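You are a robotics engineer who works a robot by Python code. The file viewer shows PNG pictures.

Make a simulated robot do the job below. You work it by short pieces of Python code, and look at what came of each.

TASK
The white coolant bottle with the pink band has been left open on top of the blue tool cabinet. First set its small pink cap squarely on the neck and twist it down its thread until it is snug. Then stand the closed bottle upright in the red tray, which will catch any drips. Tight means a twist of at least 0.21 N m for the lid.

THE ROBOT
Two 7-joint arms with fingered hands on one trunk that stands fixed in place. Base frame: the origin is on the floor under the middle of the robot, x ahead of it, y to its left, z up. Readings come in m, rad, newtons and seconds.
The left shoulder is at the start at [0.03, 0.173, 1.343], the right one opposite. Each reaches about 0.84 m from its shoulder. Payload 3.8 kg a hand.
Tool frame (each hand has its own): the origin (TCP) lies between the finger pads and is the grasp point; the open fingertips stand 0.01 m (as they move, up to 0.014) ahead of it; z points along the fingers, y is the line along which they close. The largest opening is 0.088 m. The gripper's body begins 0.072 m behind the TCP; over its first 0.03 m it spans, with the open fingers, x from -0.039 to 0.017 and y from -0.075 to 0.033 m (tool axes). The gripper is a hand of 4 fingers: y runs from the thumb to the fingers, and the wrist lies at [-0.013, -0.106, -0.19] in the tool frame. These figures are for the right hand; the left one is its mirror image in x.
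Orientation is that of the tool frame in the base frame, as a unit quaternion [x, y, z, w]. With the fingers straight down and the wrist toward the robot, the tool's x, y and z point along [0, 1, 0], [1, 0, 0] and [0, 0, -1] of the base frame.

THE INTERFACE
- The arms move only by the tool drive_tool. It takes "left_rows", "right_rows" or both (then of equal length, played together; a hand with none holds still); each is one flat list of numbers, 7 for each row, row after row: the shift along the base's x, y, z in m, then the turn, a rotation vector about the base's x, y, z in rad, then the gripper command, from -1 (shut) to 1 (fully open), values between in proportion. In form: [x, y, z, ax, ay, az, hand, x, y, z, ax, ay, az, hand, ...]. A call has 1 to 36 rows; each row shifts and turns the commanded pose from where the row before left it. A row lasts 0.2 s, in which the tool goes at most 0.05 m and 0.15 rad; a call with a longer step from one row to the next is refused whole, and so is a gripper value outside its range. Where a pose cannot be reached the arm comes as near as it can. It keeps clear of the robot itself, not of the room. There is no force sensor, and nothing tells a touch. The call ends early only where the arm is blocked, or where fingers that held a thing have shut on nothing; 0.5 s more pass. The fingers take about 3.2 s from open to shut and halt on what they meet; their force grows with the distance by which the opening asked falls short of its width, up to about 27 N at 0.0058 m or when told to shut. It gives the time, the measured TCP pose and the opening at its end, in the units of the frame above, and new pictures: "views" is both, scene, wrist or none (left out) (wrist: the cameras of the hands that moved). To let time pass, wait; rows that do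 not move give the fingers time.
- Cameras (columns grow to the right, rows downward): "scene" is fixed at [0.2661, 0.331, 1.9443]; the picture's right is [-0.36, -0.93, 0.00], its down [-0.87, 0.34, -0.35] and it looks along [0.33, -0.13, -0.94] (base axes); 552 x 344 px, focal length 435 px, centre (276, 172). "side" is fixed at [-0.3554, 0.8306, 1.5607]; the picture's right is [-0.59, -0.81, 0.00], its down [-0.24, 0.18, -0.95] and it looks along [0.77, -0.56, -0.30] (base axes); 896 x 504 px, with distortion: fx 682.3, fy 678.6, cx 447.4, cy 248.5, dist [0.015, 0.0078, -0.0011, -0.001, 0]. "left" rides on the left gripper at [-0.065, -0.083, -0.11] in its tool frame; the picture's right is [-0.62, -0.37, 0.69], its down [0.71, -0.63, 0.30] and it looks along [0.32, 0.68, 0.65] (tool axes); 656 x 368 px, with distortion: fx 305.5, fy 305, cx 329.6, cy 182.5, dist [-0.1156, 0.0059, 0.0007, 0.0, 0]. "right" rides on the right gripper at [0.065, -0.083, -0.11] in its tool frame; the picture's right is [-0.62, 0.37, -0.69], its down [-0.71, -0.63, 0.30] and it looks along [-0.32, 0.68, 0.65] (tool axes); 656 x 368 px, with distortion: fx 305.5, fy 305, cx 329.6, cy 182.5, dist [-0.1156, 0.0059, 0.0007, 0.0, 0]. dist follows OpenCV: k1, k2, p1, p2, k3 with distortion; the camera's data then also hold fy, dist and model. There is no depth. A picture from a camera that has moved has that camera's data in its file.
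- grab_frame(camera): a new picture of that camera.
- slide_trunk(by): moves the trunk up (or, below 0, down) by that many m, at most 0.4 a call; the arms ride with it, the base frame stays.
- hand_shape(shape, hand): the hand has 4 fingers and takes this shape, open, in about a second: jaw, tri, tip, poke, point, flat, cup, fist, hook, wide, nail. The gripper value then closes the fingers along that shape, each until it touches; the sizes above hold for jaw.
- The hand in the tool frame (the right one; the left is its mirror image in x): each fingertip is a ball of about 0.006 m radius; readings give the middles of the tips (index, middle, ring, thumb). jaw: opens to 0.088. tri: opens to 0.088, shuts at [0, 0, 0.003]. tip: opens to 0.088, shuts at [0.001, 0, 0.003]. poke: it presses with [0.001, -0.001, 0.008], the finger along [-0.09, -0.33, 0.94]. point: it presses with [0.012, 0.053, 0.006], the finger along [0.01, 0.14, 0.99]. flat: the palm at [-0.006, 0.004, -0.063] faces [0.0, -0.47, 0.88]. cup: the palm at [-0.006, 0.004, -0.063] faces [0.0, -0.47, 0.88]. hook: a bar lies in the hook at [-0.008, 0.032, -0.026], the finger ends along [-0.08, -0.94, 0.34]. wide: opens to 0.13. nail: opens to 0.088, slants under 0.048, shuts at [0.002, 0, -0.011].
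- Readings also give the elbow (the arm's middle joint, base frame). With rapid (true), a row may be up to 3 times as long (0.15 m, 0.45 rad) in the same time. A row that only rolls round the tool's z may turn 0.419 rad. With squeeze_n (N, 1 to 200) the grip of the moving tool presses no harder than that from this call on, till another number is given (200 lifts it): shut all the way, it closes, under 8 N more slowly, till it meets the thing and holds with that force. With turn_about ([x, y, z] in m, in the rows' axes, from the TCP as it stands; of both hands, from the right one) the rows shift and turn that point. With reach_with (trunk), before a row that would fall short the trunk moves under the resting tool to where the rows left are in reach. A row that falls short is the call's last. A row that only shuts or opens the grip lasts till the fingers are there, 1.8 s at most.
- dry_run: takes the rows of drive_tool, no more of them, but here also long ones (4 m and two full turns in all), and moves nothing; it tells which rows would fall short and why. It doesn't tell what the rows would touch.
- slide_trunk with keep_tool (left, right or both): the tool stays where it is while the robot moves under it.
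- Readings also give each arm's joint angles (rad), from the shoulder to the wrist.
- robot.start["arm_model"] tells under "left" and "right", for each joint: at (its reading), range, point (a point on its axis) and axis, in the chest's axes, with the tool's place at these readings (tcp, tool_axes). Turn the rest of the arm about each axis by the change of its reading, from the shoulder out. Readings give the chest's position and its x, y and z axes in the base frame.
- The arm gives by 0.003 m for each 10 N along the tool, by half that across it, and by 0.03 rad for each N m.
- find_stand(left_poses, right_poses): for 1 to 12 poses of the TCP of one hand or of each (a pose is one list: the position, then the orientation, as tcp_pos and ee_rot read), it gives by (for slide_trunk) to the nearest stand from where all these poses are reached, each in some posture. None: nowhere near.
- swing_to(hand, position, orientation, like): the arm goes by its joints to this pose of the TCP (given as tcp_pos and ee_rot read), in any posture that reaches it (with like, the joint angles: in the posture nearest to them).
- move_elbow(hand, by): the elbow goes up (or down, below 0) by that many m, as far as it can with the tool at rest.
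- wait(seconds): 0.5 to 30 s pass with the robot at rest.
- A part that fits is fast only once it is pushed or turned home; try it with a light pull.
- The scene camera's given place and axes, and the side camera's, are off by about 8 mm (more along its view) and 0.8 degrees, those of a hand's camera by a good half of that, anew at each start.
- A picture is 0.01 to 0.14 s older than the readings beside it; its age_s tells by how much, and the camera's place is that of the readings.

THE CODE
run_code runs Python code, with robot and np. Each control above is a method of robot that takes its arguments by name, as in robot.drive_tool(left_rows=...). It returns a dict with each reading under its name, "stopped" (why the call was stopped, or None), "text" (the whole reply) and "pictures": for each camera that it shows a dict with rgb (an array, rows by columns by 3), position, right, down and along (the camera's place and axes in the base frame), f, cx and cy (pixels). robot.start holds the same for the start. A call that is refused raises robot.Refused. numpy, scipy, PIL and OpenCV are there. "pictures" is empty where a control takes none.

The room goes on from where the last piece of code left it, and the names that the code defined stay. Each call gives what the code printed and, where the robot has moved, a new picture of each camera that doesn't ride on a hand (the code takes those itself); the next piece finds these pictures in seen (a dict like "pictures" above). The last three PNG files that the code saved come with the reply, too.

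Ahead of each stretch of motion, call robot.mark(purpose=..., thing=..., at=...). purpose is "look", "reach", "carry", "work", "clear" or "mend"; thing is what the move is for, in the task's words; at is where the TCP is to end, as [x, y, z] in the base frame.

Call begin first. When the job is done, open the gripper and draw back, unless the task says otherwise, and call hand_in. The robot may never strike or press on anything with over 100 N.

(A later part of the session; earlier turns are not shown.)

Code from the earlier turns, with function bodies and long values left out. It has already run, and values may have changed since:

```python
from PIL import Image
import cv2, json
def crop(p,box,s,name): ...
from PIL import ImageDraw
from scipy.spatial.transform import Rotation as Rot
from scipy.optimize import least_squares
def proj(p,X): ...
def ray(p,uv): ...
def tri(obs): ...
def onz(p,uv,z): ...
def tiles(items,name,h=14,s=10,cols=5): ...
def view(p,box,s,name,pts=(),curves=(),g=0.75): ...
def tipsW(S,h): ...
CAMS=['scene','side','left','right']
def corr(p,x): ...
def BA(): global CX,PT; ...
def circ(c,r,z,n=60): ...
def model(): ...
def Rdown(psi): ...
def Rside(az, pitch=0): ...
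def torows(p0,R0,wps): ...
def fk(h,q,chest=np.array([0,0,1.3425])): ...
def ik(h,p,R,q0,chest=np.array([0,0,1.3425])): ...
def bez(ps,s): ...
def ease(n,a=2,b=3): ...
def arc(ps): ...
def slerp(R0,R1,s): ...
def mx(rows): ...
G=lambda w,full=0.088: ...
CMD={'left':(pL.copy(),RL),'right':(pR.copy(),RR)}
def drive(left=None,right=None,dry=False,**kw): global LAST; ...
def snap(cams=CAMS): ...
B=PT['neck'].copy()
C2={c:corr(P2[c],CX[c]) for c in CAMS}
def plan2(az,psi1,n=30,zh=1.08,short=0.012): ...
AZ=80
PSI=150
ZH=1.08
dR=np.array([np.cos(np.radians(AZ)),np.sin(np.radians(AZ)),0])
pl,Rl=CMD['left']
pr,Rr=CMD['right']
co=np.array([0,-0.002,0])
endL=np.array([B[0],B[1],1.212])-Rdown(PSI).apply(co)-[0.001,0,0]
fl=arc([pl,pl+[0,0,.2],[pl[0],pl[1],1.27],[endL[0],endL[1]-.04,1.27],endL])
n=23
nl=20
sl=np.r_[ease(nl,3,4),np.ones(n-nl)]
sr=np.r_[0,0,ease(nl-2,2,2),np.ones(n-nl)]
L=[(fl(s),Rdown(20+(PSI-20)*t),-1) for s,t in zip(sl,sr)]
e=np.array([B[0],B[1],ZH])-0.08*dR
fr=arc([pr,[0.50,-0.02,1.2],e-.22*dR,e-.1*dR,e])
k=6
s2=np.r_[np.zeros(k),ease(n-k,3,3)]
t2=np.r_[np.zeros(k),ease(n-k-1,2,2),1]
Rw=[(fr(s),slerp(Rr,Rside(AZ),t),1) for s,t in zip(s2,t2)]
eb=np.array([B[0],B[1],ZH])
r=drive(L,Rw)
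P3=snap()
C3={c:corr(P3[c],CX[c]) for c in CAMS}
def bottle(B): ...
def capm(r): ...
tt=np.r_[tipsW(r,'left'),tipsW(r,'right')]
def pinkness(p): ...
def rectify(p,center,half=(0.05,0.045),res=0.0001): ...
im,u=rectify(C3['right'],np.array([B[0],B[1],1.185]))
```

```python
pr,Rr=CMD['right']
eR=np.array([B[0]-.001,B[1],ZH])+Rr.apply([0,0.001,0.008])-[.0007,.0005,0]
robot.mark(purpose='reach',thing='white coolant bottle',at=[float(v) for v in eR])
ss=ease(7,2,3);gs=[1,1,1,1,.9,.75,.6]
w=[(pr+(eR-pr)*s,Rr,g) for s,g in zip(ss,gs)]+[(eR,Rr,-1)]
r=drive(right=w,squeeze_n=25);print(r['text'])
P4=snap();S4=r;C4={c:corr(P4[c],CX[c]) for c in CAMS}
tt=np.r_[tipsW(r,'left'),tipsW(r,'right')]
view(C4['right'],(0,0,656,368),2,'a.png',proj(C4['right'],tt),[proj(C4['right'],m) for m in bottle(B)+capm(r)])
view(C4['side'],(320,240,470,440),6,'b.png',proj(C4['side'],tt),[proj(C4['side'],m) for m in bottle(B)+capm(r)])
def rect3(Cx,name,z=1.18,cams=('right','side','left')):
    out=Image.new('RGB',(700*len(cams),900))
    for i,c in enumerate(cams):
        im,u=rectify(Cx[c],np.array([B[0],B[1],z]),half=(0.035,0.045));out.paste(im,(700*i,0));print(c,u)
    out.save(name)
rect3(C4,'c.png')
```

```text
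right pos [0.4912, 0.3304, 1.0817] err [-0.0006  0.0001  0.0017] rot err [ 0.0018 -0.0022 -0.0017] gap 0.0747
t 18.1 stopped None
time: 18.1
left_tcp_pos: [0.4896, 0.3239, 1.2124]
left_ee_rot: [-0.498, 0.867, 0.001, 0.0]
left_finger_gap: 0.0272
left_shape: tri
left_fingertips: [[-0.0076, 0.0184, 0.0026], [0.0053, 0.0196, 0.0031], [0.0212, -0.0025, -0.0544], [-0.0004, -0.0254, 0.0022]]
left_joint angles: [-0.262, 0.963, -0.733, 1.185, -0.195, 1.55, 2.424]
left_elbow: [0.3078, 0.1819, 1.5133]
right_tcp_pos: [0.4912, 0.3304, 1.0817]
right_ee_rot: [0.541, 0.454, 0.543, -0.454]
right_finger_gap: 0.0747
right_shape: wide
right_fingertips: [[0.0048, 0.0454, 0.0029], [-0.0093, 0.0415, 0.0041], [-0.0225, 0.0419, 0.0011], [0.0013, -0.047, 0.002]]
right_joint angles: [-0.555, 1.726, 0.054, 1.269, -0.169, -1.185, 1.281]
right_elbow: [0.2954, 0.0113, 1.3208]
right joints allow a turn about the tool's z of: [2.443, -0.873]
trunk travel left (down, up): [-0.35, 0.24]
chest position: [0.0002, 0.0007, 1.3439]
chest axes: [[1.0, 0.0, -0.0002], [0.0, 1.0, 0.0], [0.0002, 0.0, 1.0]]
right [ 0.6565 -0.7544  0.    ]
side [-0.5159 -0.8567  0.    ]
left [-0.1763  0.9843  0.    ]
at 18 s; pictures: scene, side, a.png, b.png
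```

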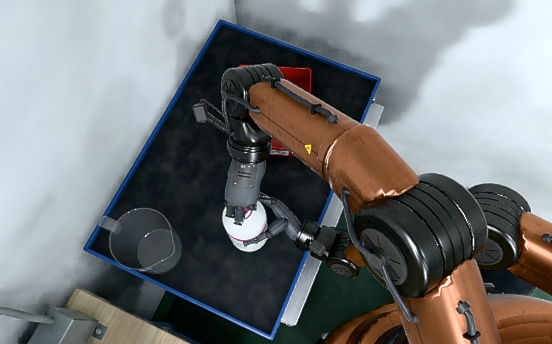

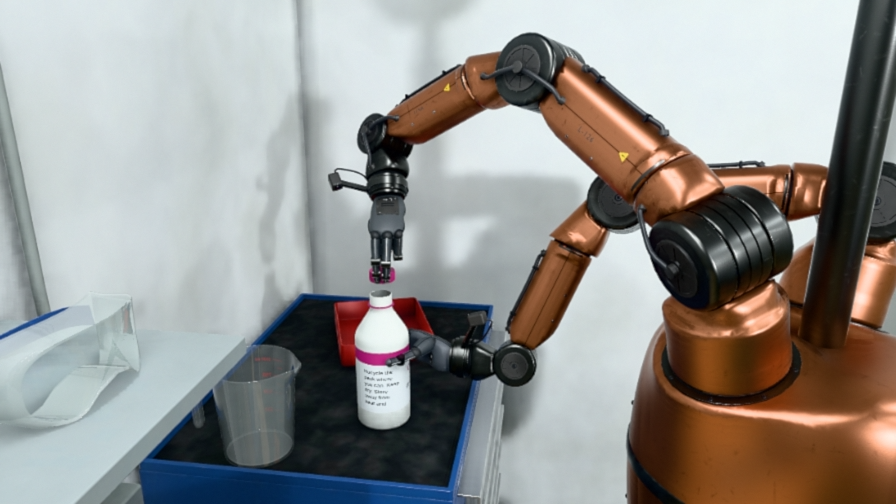

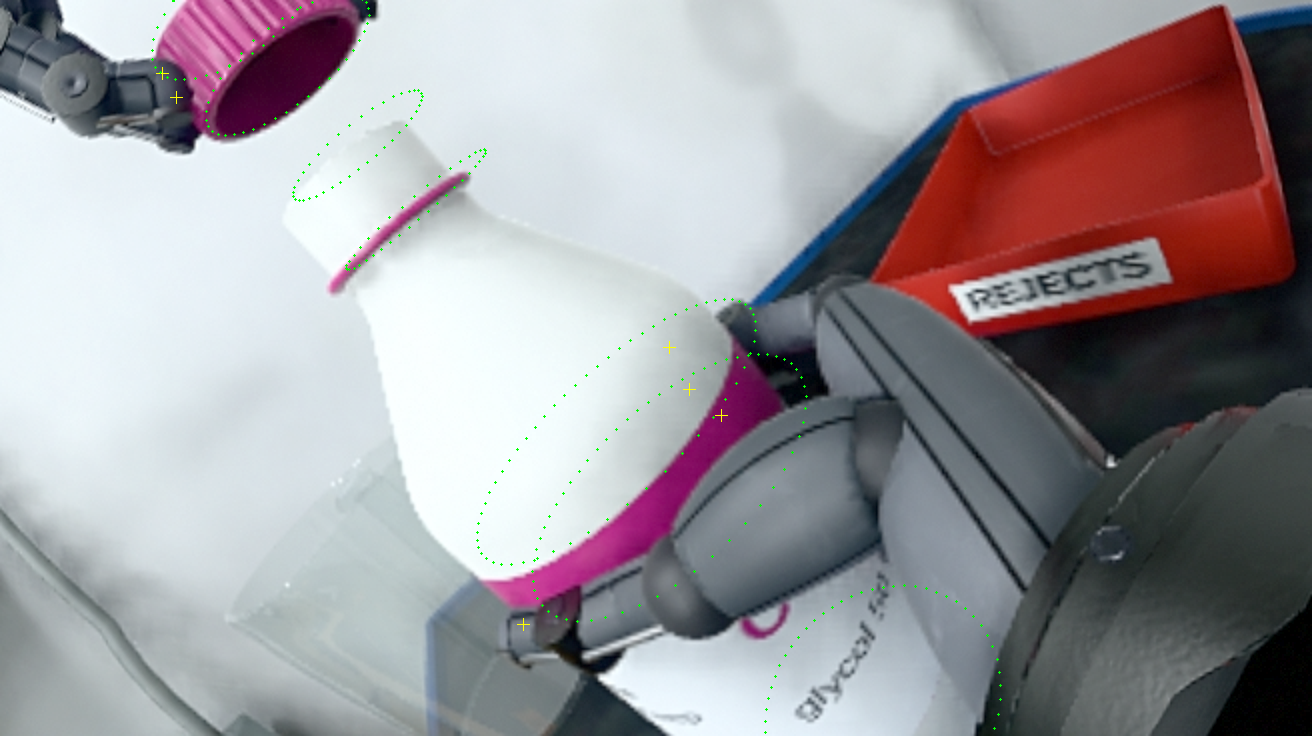

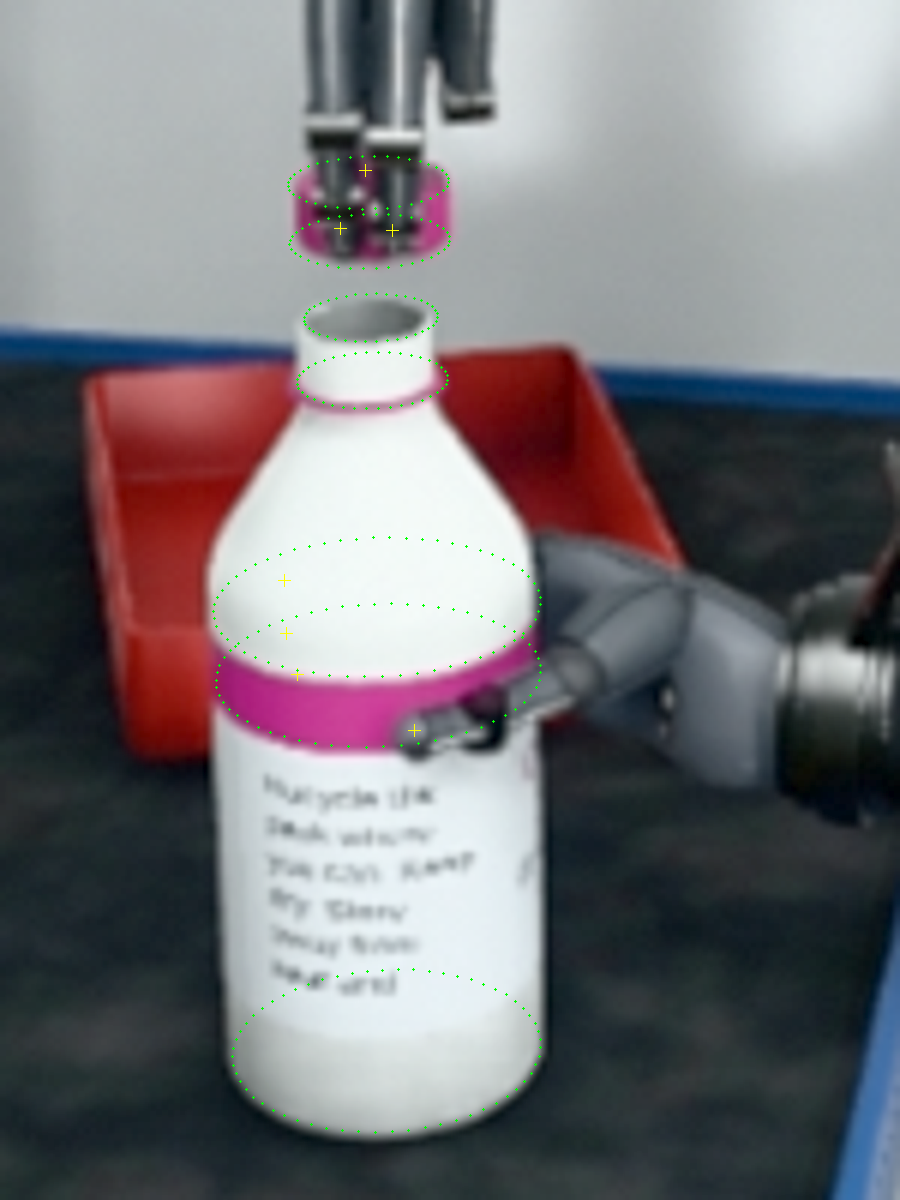

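View /workdir/runs/start0/c.png

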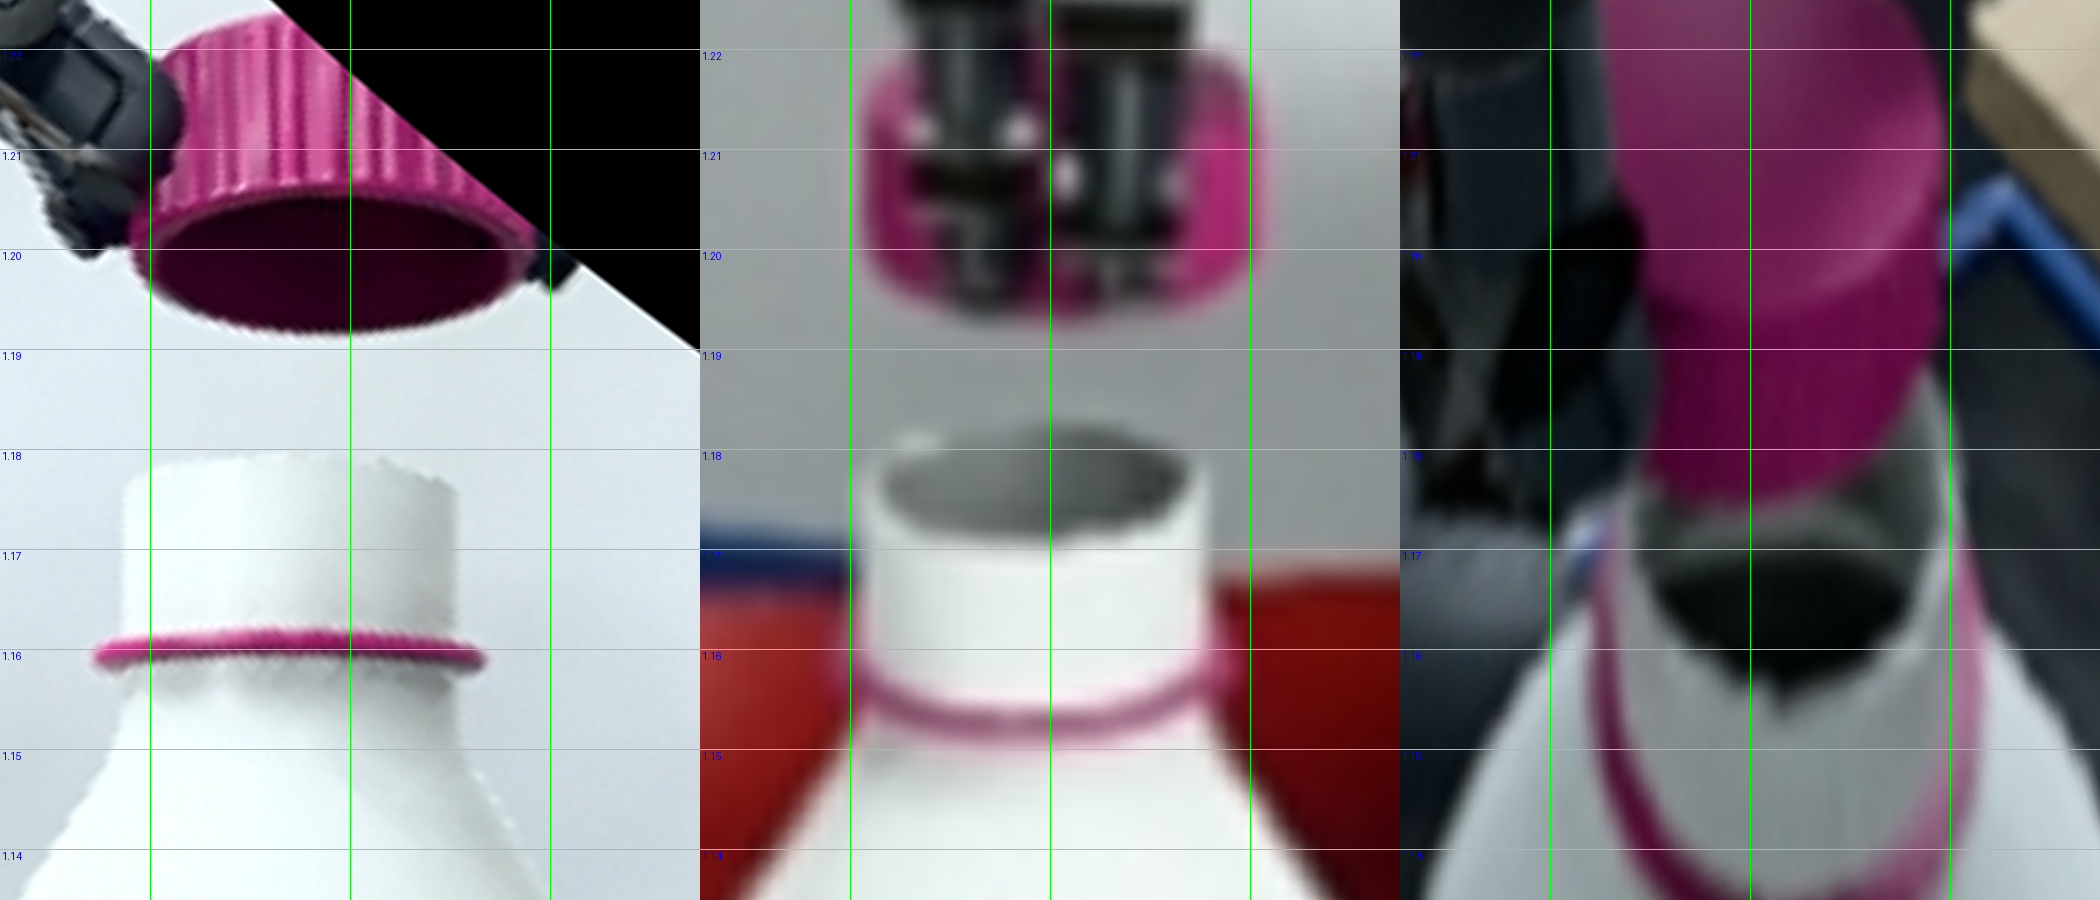

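```python
def pair(Ca,Cb,c,name,z=1.18,half=(0.035,0.045),res=0.0001):
    a,u=rectify(Ca[c],np.array([B[0],B[1],z]),half,res);b,u2=rectify(Cb[c],np.array([B[0],B[1],z]),half,res)
    out=Image.new('RGB',(2*a.width,a.height));out.paste(a,(0,0));out.paste(b,(a.width,0));out.save(name);print(c,u,u2)
pair(C3,C4,'left','d.png');pair(C3,C4,'side','e.png')
out=Image.new('RGB',(1280,720))
for i,Cx in enumerate((C3,C4)):
    view(Cx['scene'],(214,188,278,260),10,'f.png',curves=[proj(Cx['scene'],m) for m in bottle(B)]);out.paste(Image.open('f.png'),(640*i,0))
out.save('f.png')
```

```text
left [-0.1779  0.9841  0.    ] [-0.1763  0.9843  0.    ]
side [-0.5159 -0.8567  0.    ] [-0.5159 -0.8567  0.    ]
at 18 s; pictures: d.png, e.png, f.png
```

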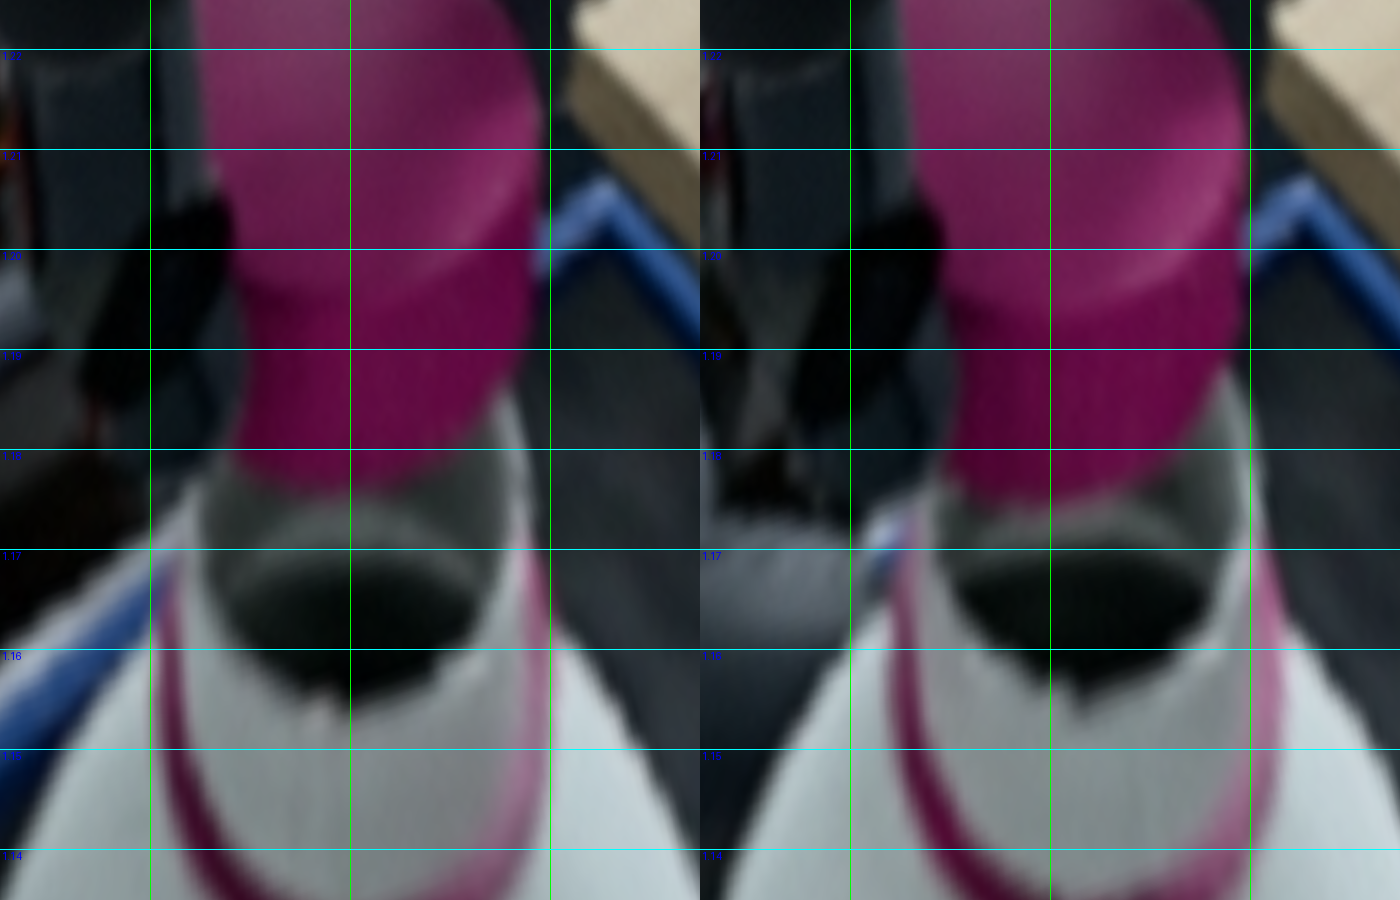

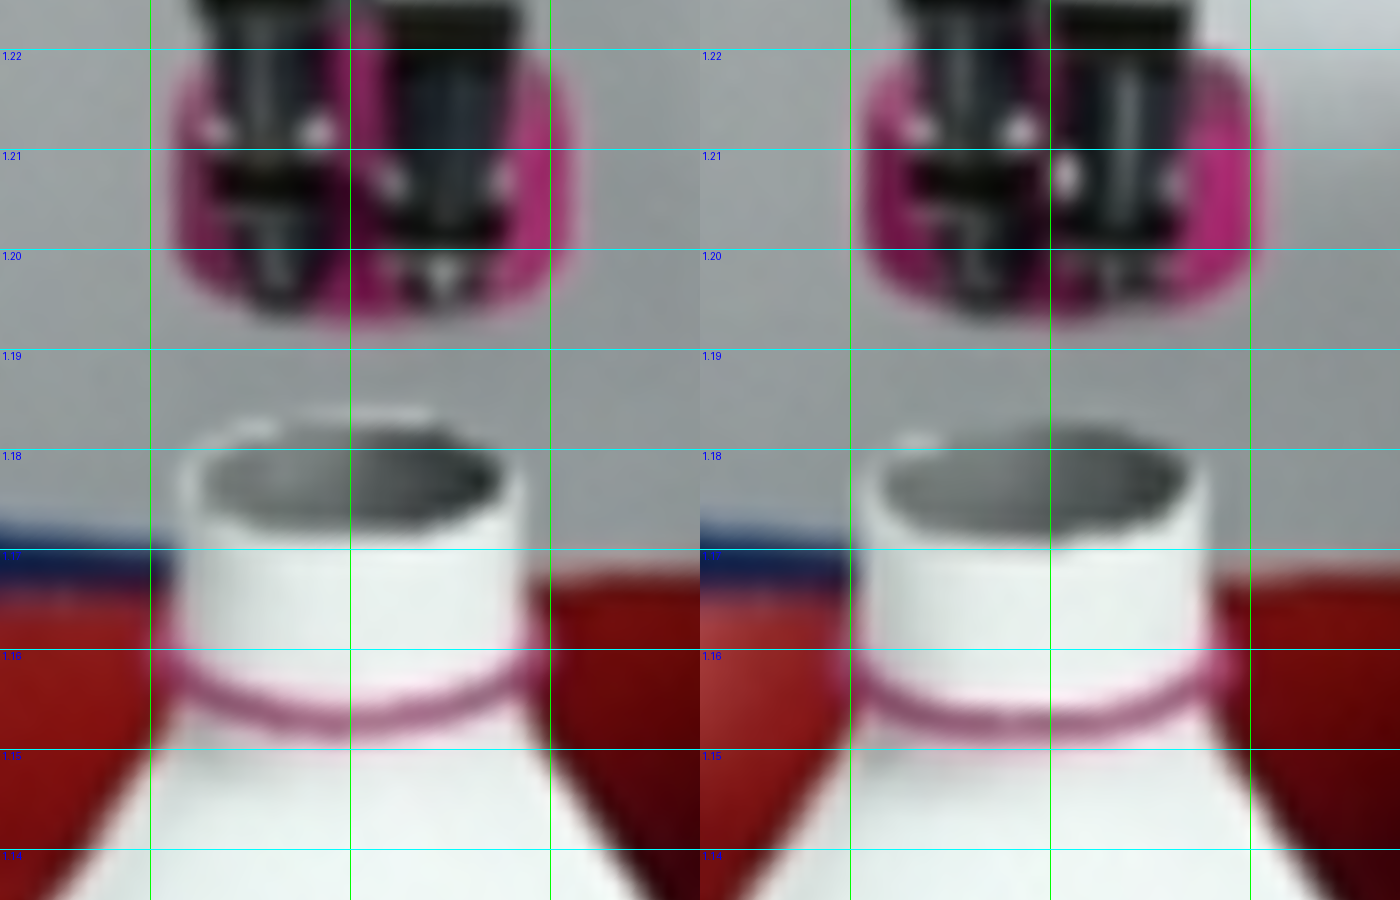

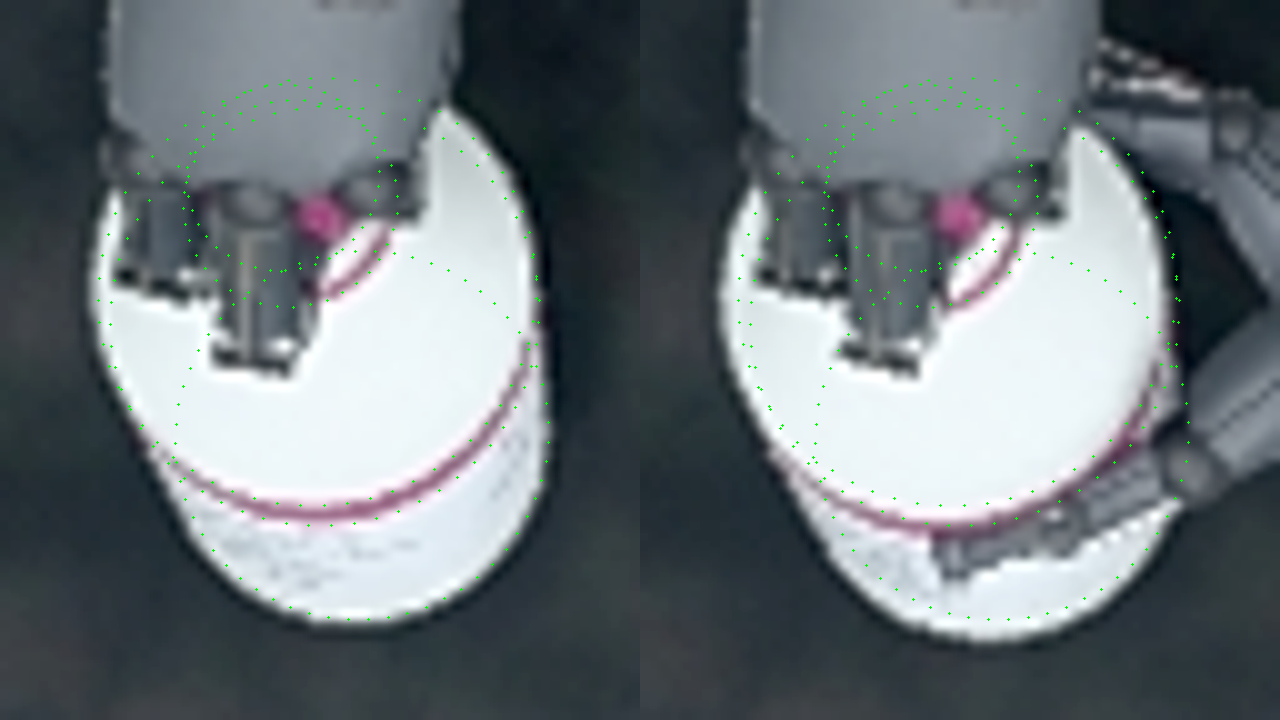

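```python
pl,Rl=CMD['left']
B0=B.copy();B=B+[-.0028,.0033,0]
t=pl+[-.0017,.0045,-.020]
robot.mark(purpose='carry',thing='small pink cap',at=[float(t[0]),float(t[1]),1.178])
w=[(pl+(t-pl)*np.array([a,a,b]),Rl,-1) for a,b in[(.35,.2),(.75,.55),(.95,.85),(1,1)]]
r=drive(left=w);print(r['left_fingertips'])
def look(name='c.png',z=1.175):
    Px=snap();Cx={c:corr(Px[c],CX[c]) for c in CAMS}
    cams=('right','side','left');out=Image.new('RGB',(500*3,643))
    for i,c in enumerate(cams):
        im,u=rectify(Cx[c],np.array([B[0],B[1],z]),half=(0.035,0.045),res=0.00014);out.paste(im,(500*i,0));print(c,u)
    out.save(name)
    rectify(Cx['right'],np.array([B[0],B[1],z]),half=(0.045,0.035))[0].save('a.png')
    return Cx
C5=look();S5=r
```

```text
left pos [0.4879, 0.3294, 1.1928] err [0.0012 0.0008 0.0008] rot err [ 0.0017  0.001  -0.0044] gap 0.0272
t 19.3 stopped None
[[-0.0076, 0.0184, 0.0026], [0.0053, 0.0196, 0.0031], [0.0212, -0.0025, -0.0544], [-0.0004, -0.0254, 0.0022]]
right [ 0.6785 -0.7346  0.    ]
side [-0.5147 -0.8574  0.    ]
left [-0.1865  0.9825  0.    ]
at 19 s; pictures: scene, side, c.png, a.png
```

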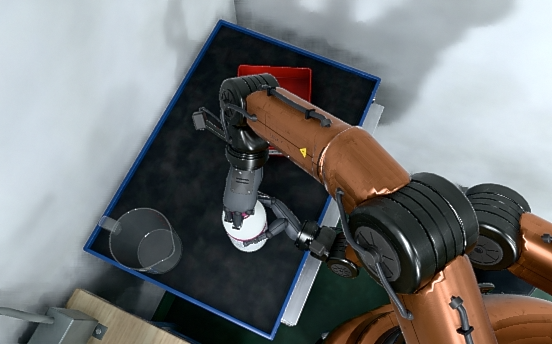

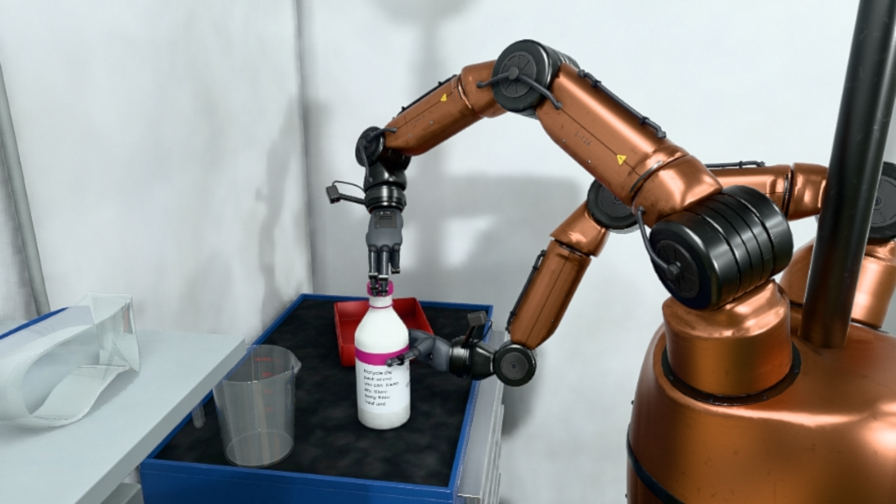

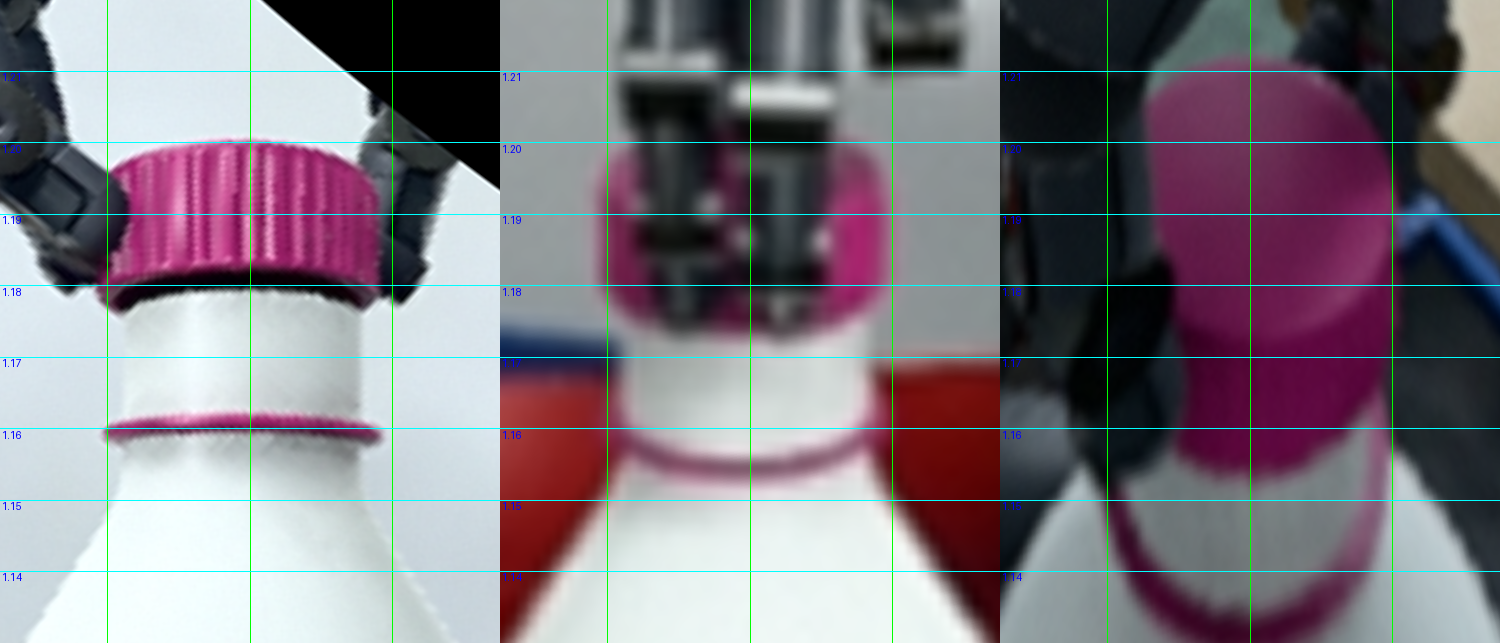

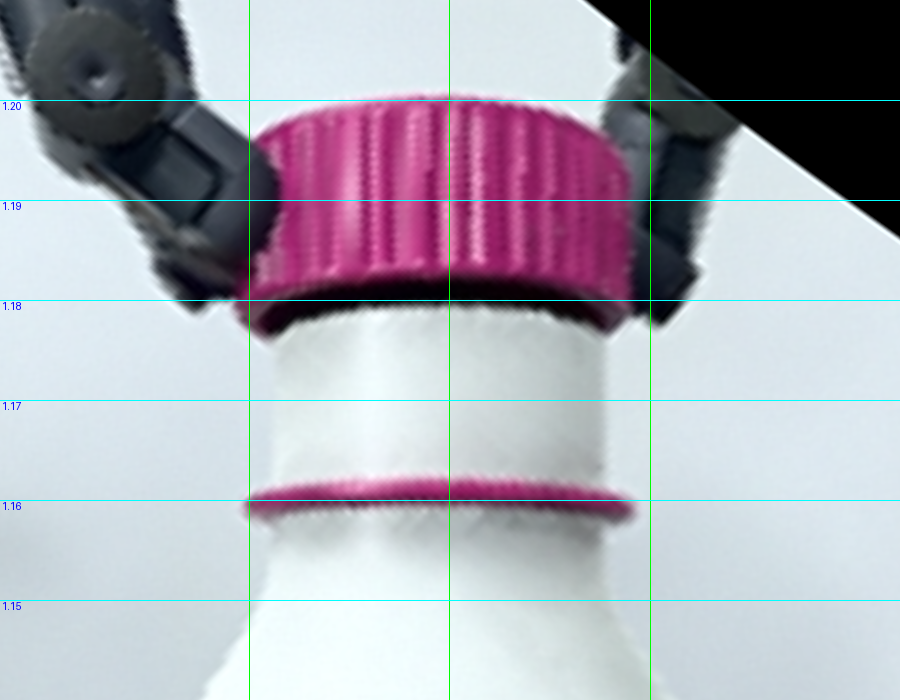

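```python
from scipy import ndimage as ndi
def fitrim(p,c0):
    # dark inside of the cap, sub-pixel edge along spokes
    red=p['rgb'][...,0].astype(float);pts=[]
    for a in np.linspace(0,2*np.pi,72,endpoint=False):
        rr=np.linspace(.008,.026,91);X=c0+rr[:,None]*[np.cos(a),np.sin(a),0];uv=proj(p,X)
        v=ndi.map_coordinates(red,[uv[:,1]-.5,uv[:,0]-.5],order=1);i=np.argmax(v>85)
        if i>0 and uv[i,1]>2:pts.append(uv[i])
    rays=np.array([ray(p,u) for u in pts]);v=c0-p['position'];v/=np.linalg.norm(v)
    def f(x):
        c=c0+x[:3];n=np.array([x[3],x[4],1]);t=((c-p['position'])@n)/(rays@n);X=p['position']+rays*t[:,None]
        d=X-c;Y=c+d/np.linalg.norm(d,axis=1)[:,None]*x[5]
        return np.r_[(np.linalg.norm(d,axis=1)-x[5])*1e3,x[:3]@v*1e4]
    s=least_squares(f,[0,0,0,0,0,.018],loss='soft_l1',f_scale=.3,x_scale=[.001]*3+[.03,.03,.001]);print(c0+s.x[:3],'normal',s.x[3:5],'r',s.x[5],np.std(s.fun).round(2),p['position'])
fitrim(C3['right'],np.array([.4885,.3225,1.1995]));fitrim(C4['right'],np.array([.489,.3232,1.1993]))
out=Image.new('RGB',(1500,550))
for i,Cx in enumerate((C2,C3,C5)):
    view(Cx['left'],(290,195,390,305),5,'f.png',curves=[[(300+j*10,200+k*10) for j in range(9) for k in range(10)]]);out.paste(Image.open('f.png'),(500*i,0))
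out.save('f.png')
```

```text
[0.4888 0.3227 1.1983] normal [-0.0016 -0.0059] r 0.018071535488399786 0.35 [0.3694 0.1438 1.1439]
[0.4894 0.3238 1.1975] normal [-0.0051  0.0086] r 0.018031874739412798 0.25 [0.3844 0.2302 1.1449]
at 19 s; pictures: f.png
```

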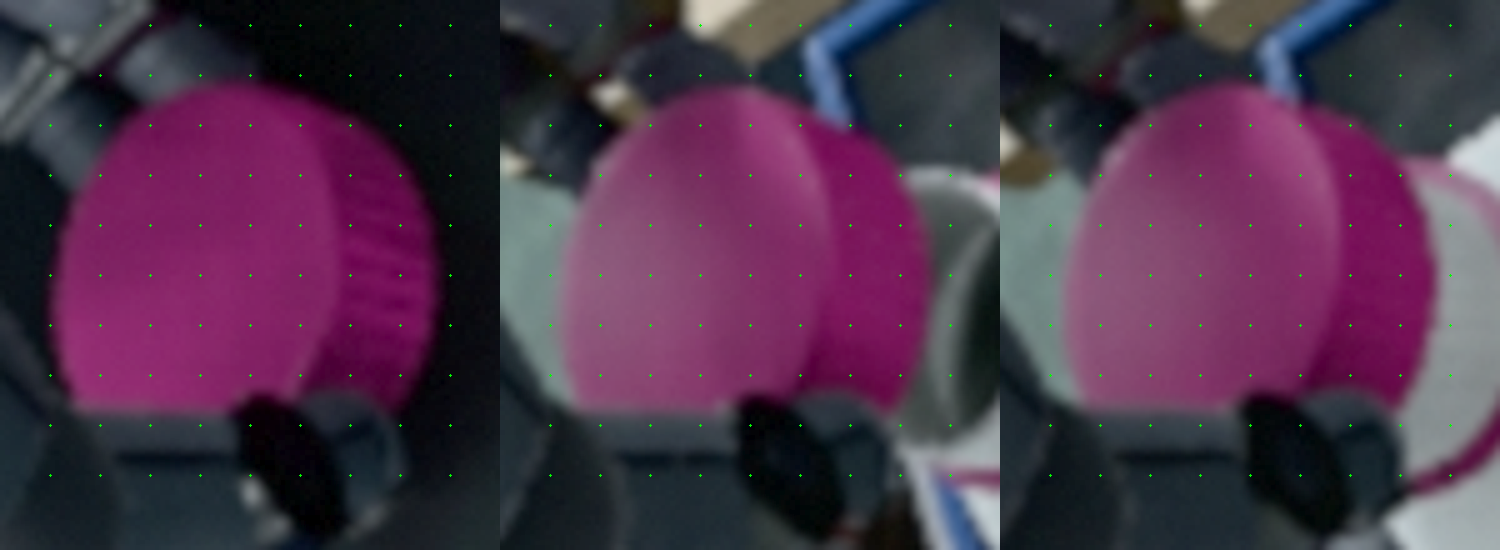

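```python
pl,Rl=CMD['left'];t=pl+[0.0001,-.0005,-.012]
w=[(pl+(t-pl)*np.array([a,a,b]),Rl,-1) for a,b in[(1,.2),(1,.45),(1,.7),(1,.88),(1,1)]]
r=drive(left=w);print(r['left_fingertips'],r['right_tcp_pos'])
C6=look();S6=r
```

```text
left pos [0.4895, 0.3273, 1.1808] err [ 0.0027 -0.0008  0.0008] rot err [ 0.0017  0.001  -0.0044] gap 0.0272
t 20.5 stopped None
[[-0.0076, 0.0184, 0.0026], [0.0053, 0.0196, 0.0031], [0.0212, -0.0025, -0.0544], [-0.0004, -0.0254, 0.0022]] [0.4913, 0.3303, 1.0814]
right [ 0.6792 -0.734   0.    ]
side [-0.5147 -0.8574  0.    ]
left [-0.1833  0.9831  0.    ]
at 21 s; pictures: scene, side, c.png, a.png
```

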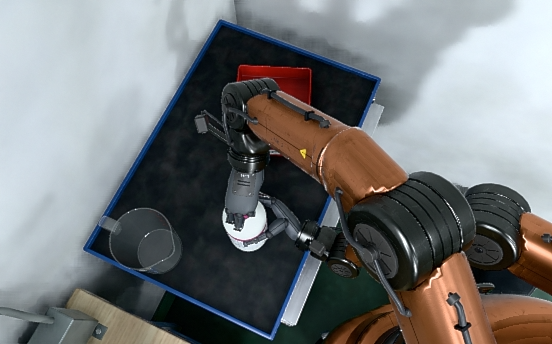

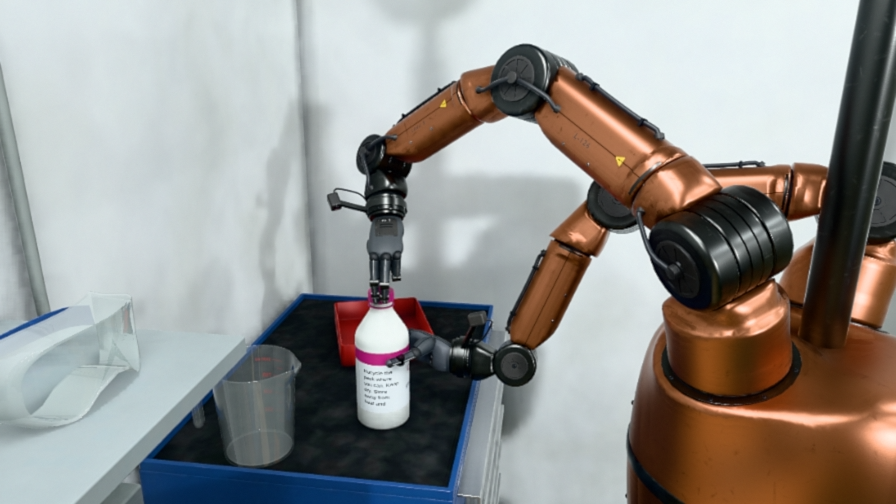

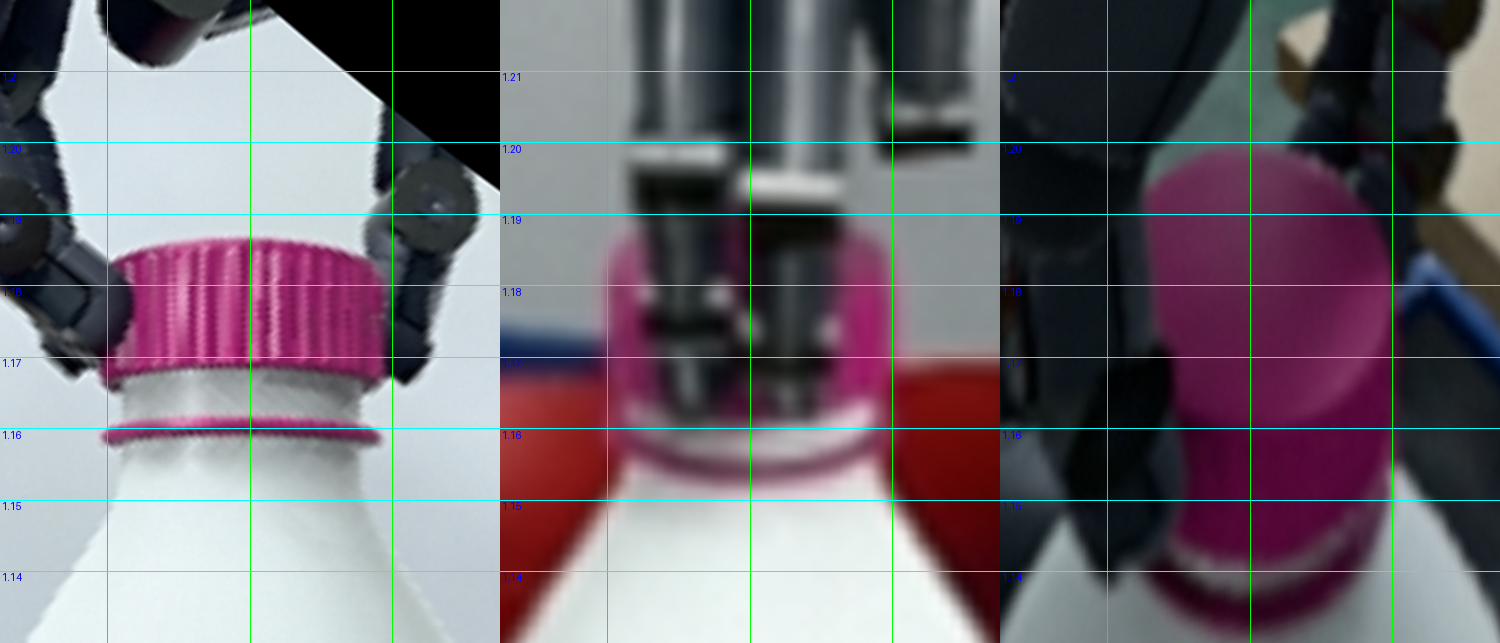

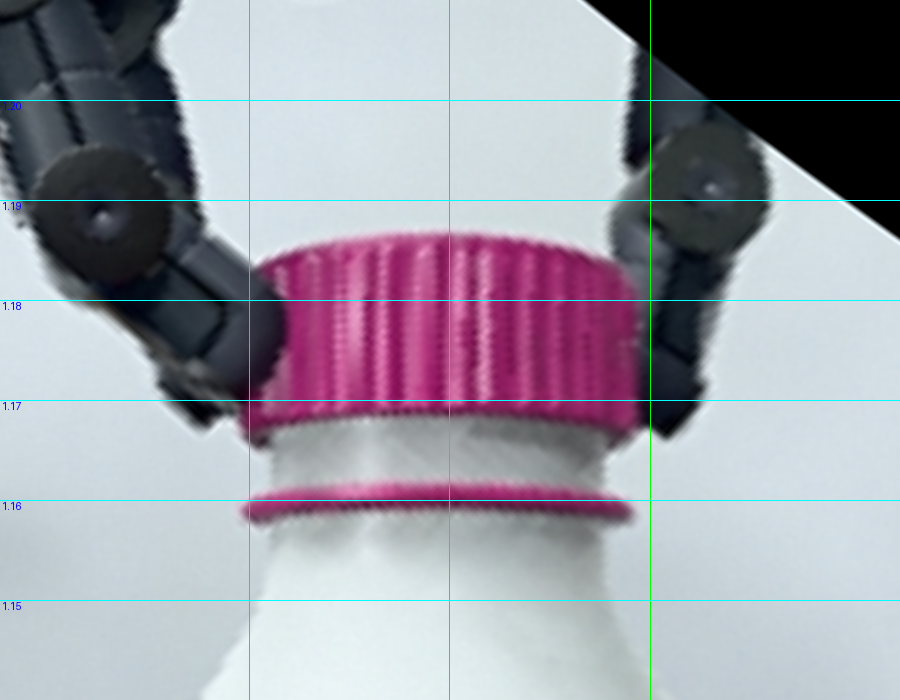

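```python
pl,Rl=CMD['left'];t=pl+[0,0,-.0035]
w=[(pl+(t-pl)*b,Rl,-1) for b in[.4,.75,1]]
r=drive(left=w);print(r['left_fingertips'],r['right_tcp_pos'])
C7=look();S7=r
```

```text
left pos [0.4895, 0.3274, 1.1803] err [ 0.0027 -0.0007  0.0038] rot err [ 0.0017  0.001  -0.0044] gap 0.0272
t 21.4 stopped None
[[-0.0076, 0.0184, 0.0026], [0.0053, 0.0196, 0.0031], [0.0212, -0.0025, -0.0544], [-0.0004, -0.0254, 0.0022]] [0.4912, 0.3303, 1.0815]
right [ 0.6829 -0.7305  0.    ]
side [-0.5147 -0.8574  0.    ]
left [-0.1836  0.983   0.    ]
at 21 s; pictures: scene, side, c.png, a.png
```

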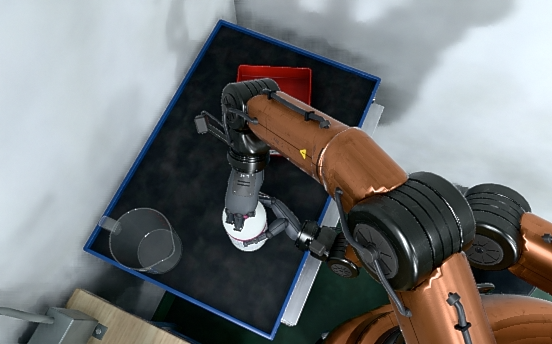

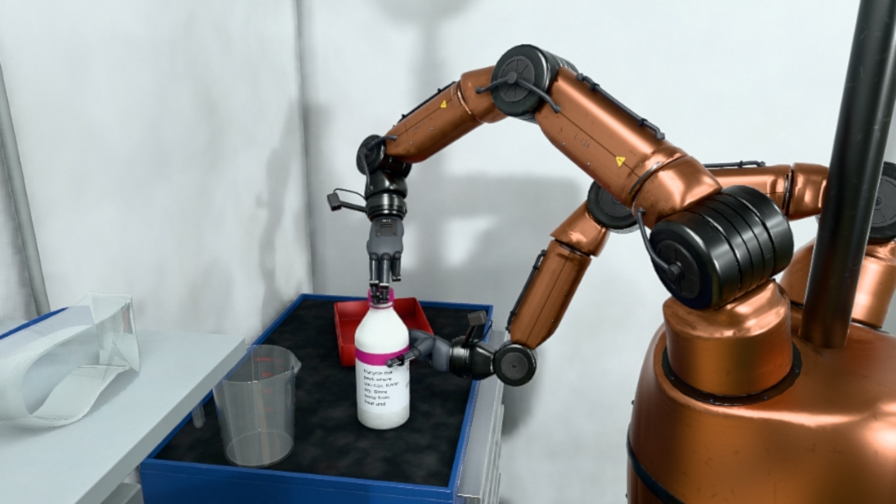

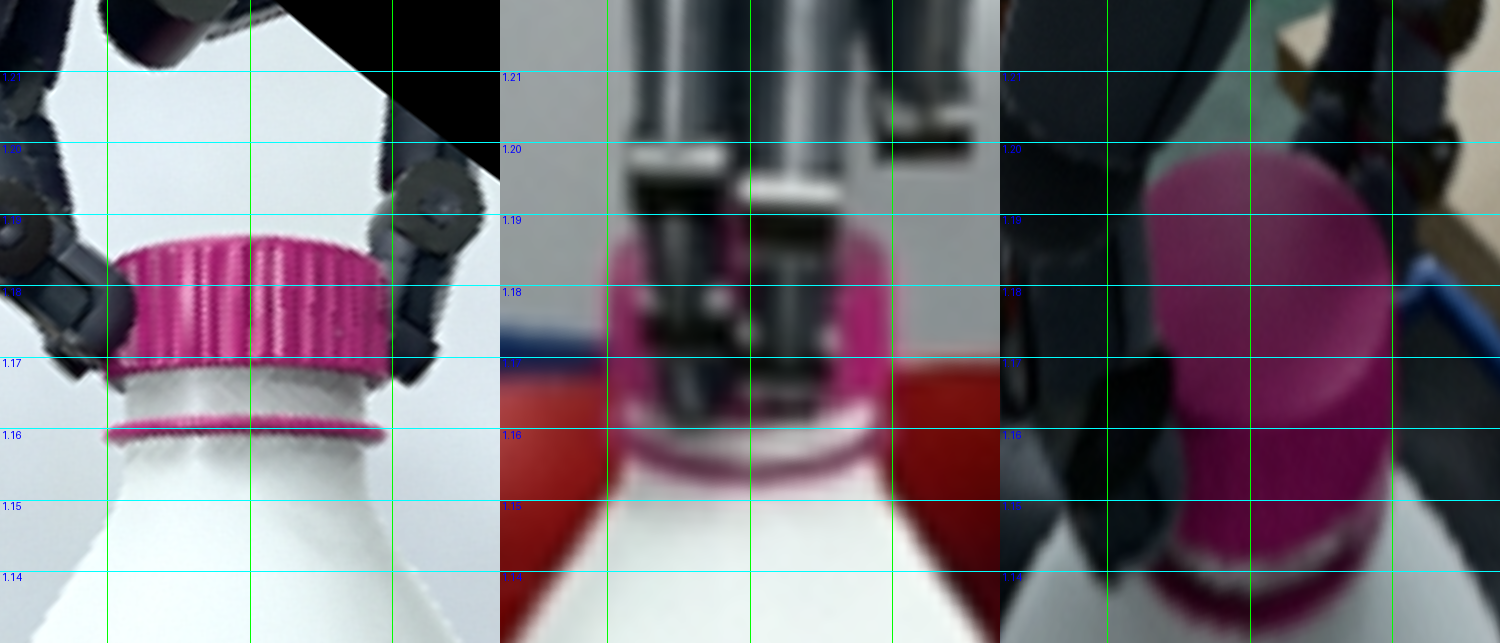

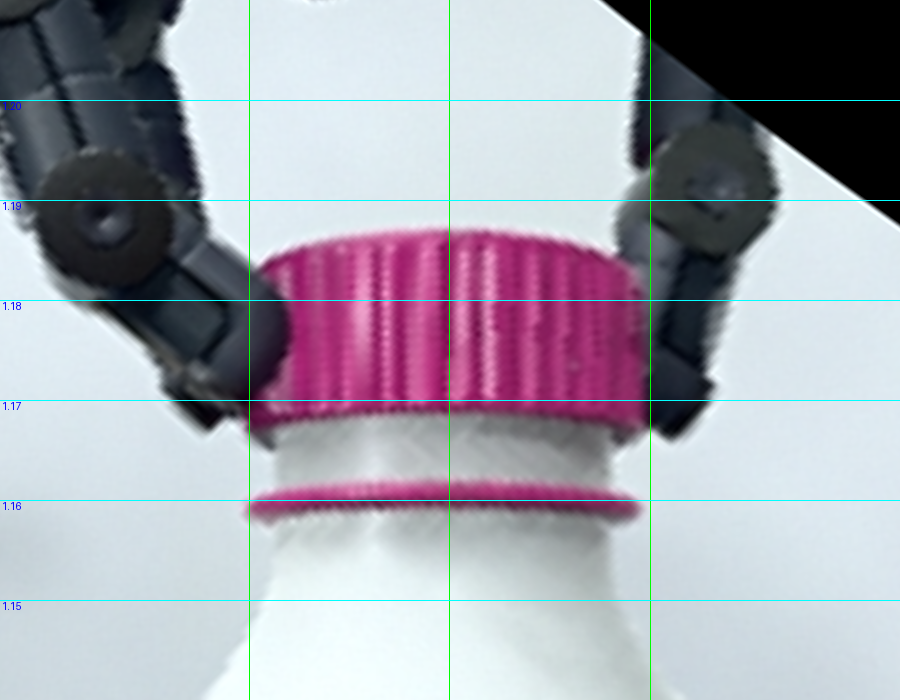

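```python
pl,Rl=CMD['left'];co=np.array([.0008,-.0022,0]);PIV=pl+Rl.apply(co)+[.0004,-.0003,0];print(PIV,B)
def twist(a,b,z0,z1,g=-1,e=(1,1),step=0.145):
    n=int(np.ceil(np.radians(abs(b-a))/step+(e[0]+e[1])/2));w=[]
    for s in ease(n,*e):
        R=Rdown(a+(b-a)*s);w.append((np.array([PIV[0],PIV[1],z0+(z1-z0)*s])-R.apply(co),R,g))
    return w
robot.mark(purpose='work',thing='small pink cap',at=[float(PIV[0]),float(PIV[1]),1.177])
r=drive(left=twist(150,60,pl[2],pl[2]));print(r['text'])
C8=look();S8=r
```

```text
[0.4887 0.326  1.1765] [0.4883 0.3264 1.1778]
left pos [0.4907, 0.3278, 1.1792] err [0.0002 0.0003 0.0027] rot err [-0.003  -0.0033  0.0036] gap 0.0274
t 24.2 stopped None
time: 24.2
left_tcp_pos: [0.4907, 0.3278, 1.1792]
left_ee_rot: [0.257, 0.966, -0.001, 0.002]
left_finger_gap: 0.0274
left_shape: tri
left_fingertips: [[-0.0085, 0.0188, 0.0021], [0.0081, 0.0186, 0.0025], [0.0212, -0.0025, -0.0544], [-0.0004, -0.0254, 0.0022]]
left_joint angles: [-0.522, 0.7, -0.862, 1.967, -1.089, 0.367, 1.895]
left_elbow: [0.239, 0.1692, 1.5889]
right_tcp_pos: [0.4911, 0.3302, 1.0815]
right_ee_rot: [0.542, 0.454, 0.542, -0.454]
right_finger_gap: 0.0751
right_shape: wide
right_fingertips: [[0.0057, 0.0457, 0.0028], [-0.0095, 0.042, 0.0034], [-0.0232, 0.0418, 0.0014], [-0.0013, -0.0475, 0.0008]]
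right_joint angles: [-0.555, 1.723, 0.054, 1.272, -0.168, -1.183, 1.279]
right_elbow: [0.2954, 0.0113, 1.3208]
left joints allow a turn about the tool's z of: [6.283, -2.618]
trunk travel left (down, up): [-0.35, 0.24]
chest position: [0.0005, 0.0009, 1.3417]
chest axes: [[1.0, 0.0, 0.0], [0.0, 1.0, 0.0001], [0.0, -0.0001, 1.0]]
right [ 0.6822 -0.7311  0.    ]
side [-0.5147 -0.8574  0.    ]
left [0.9829 0.1842 0.    ]
at 24 s; pictures: scene, side, c.png, a.png
```

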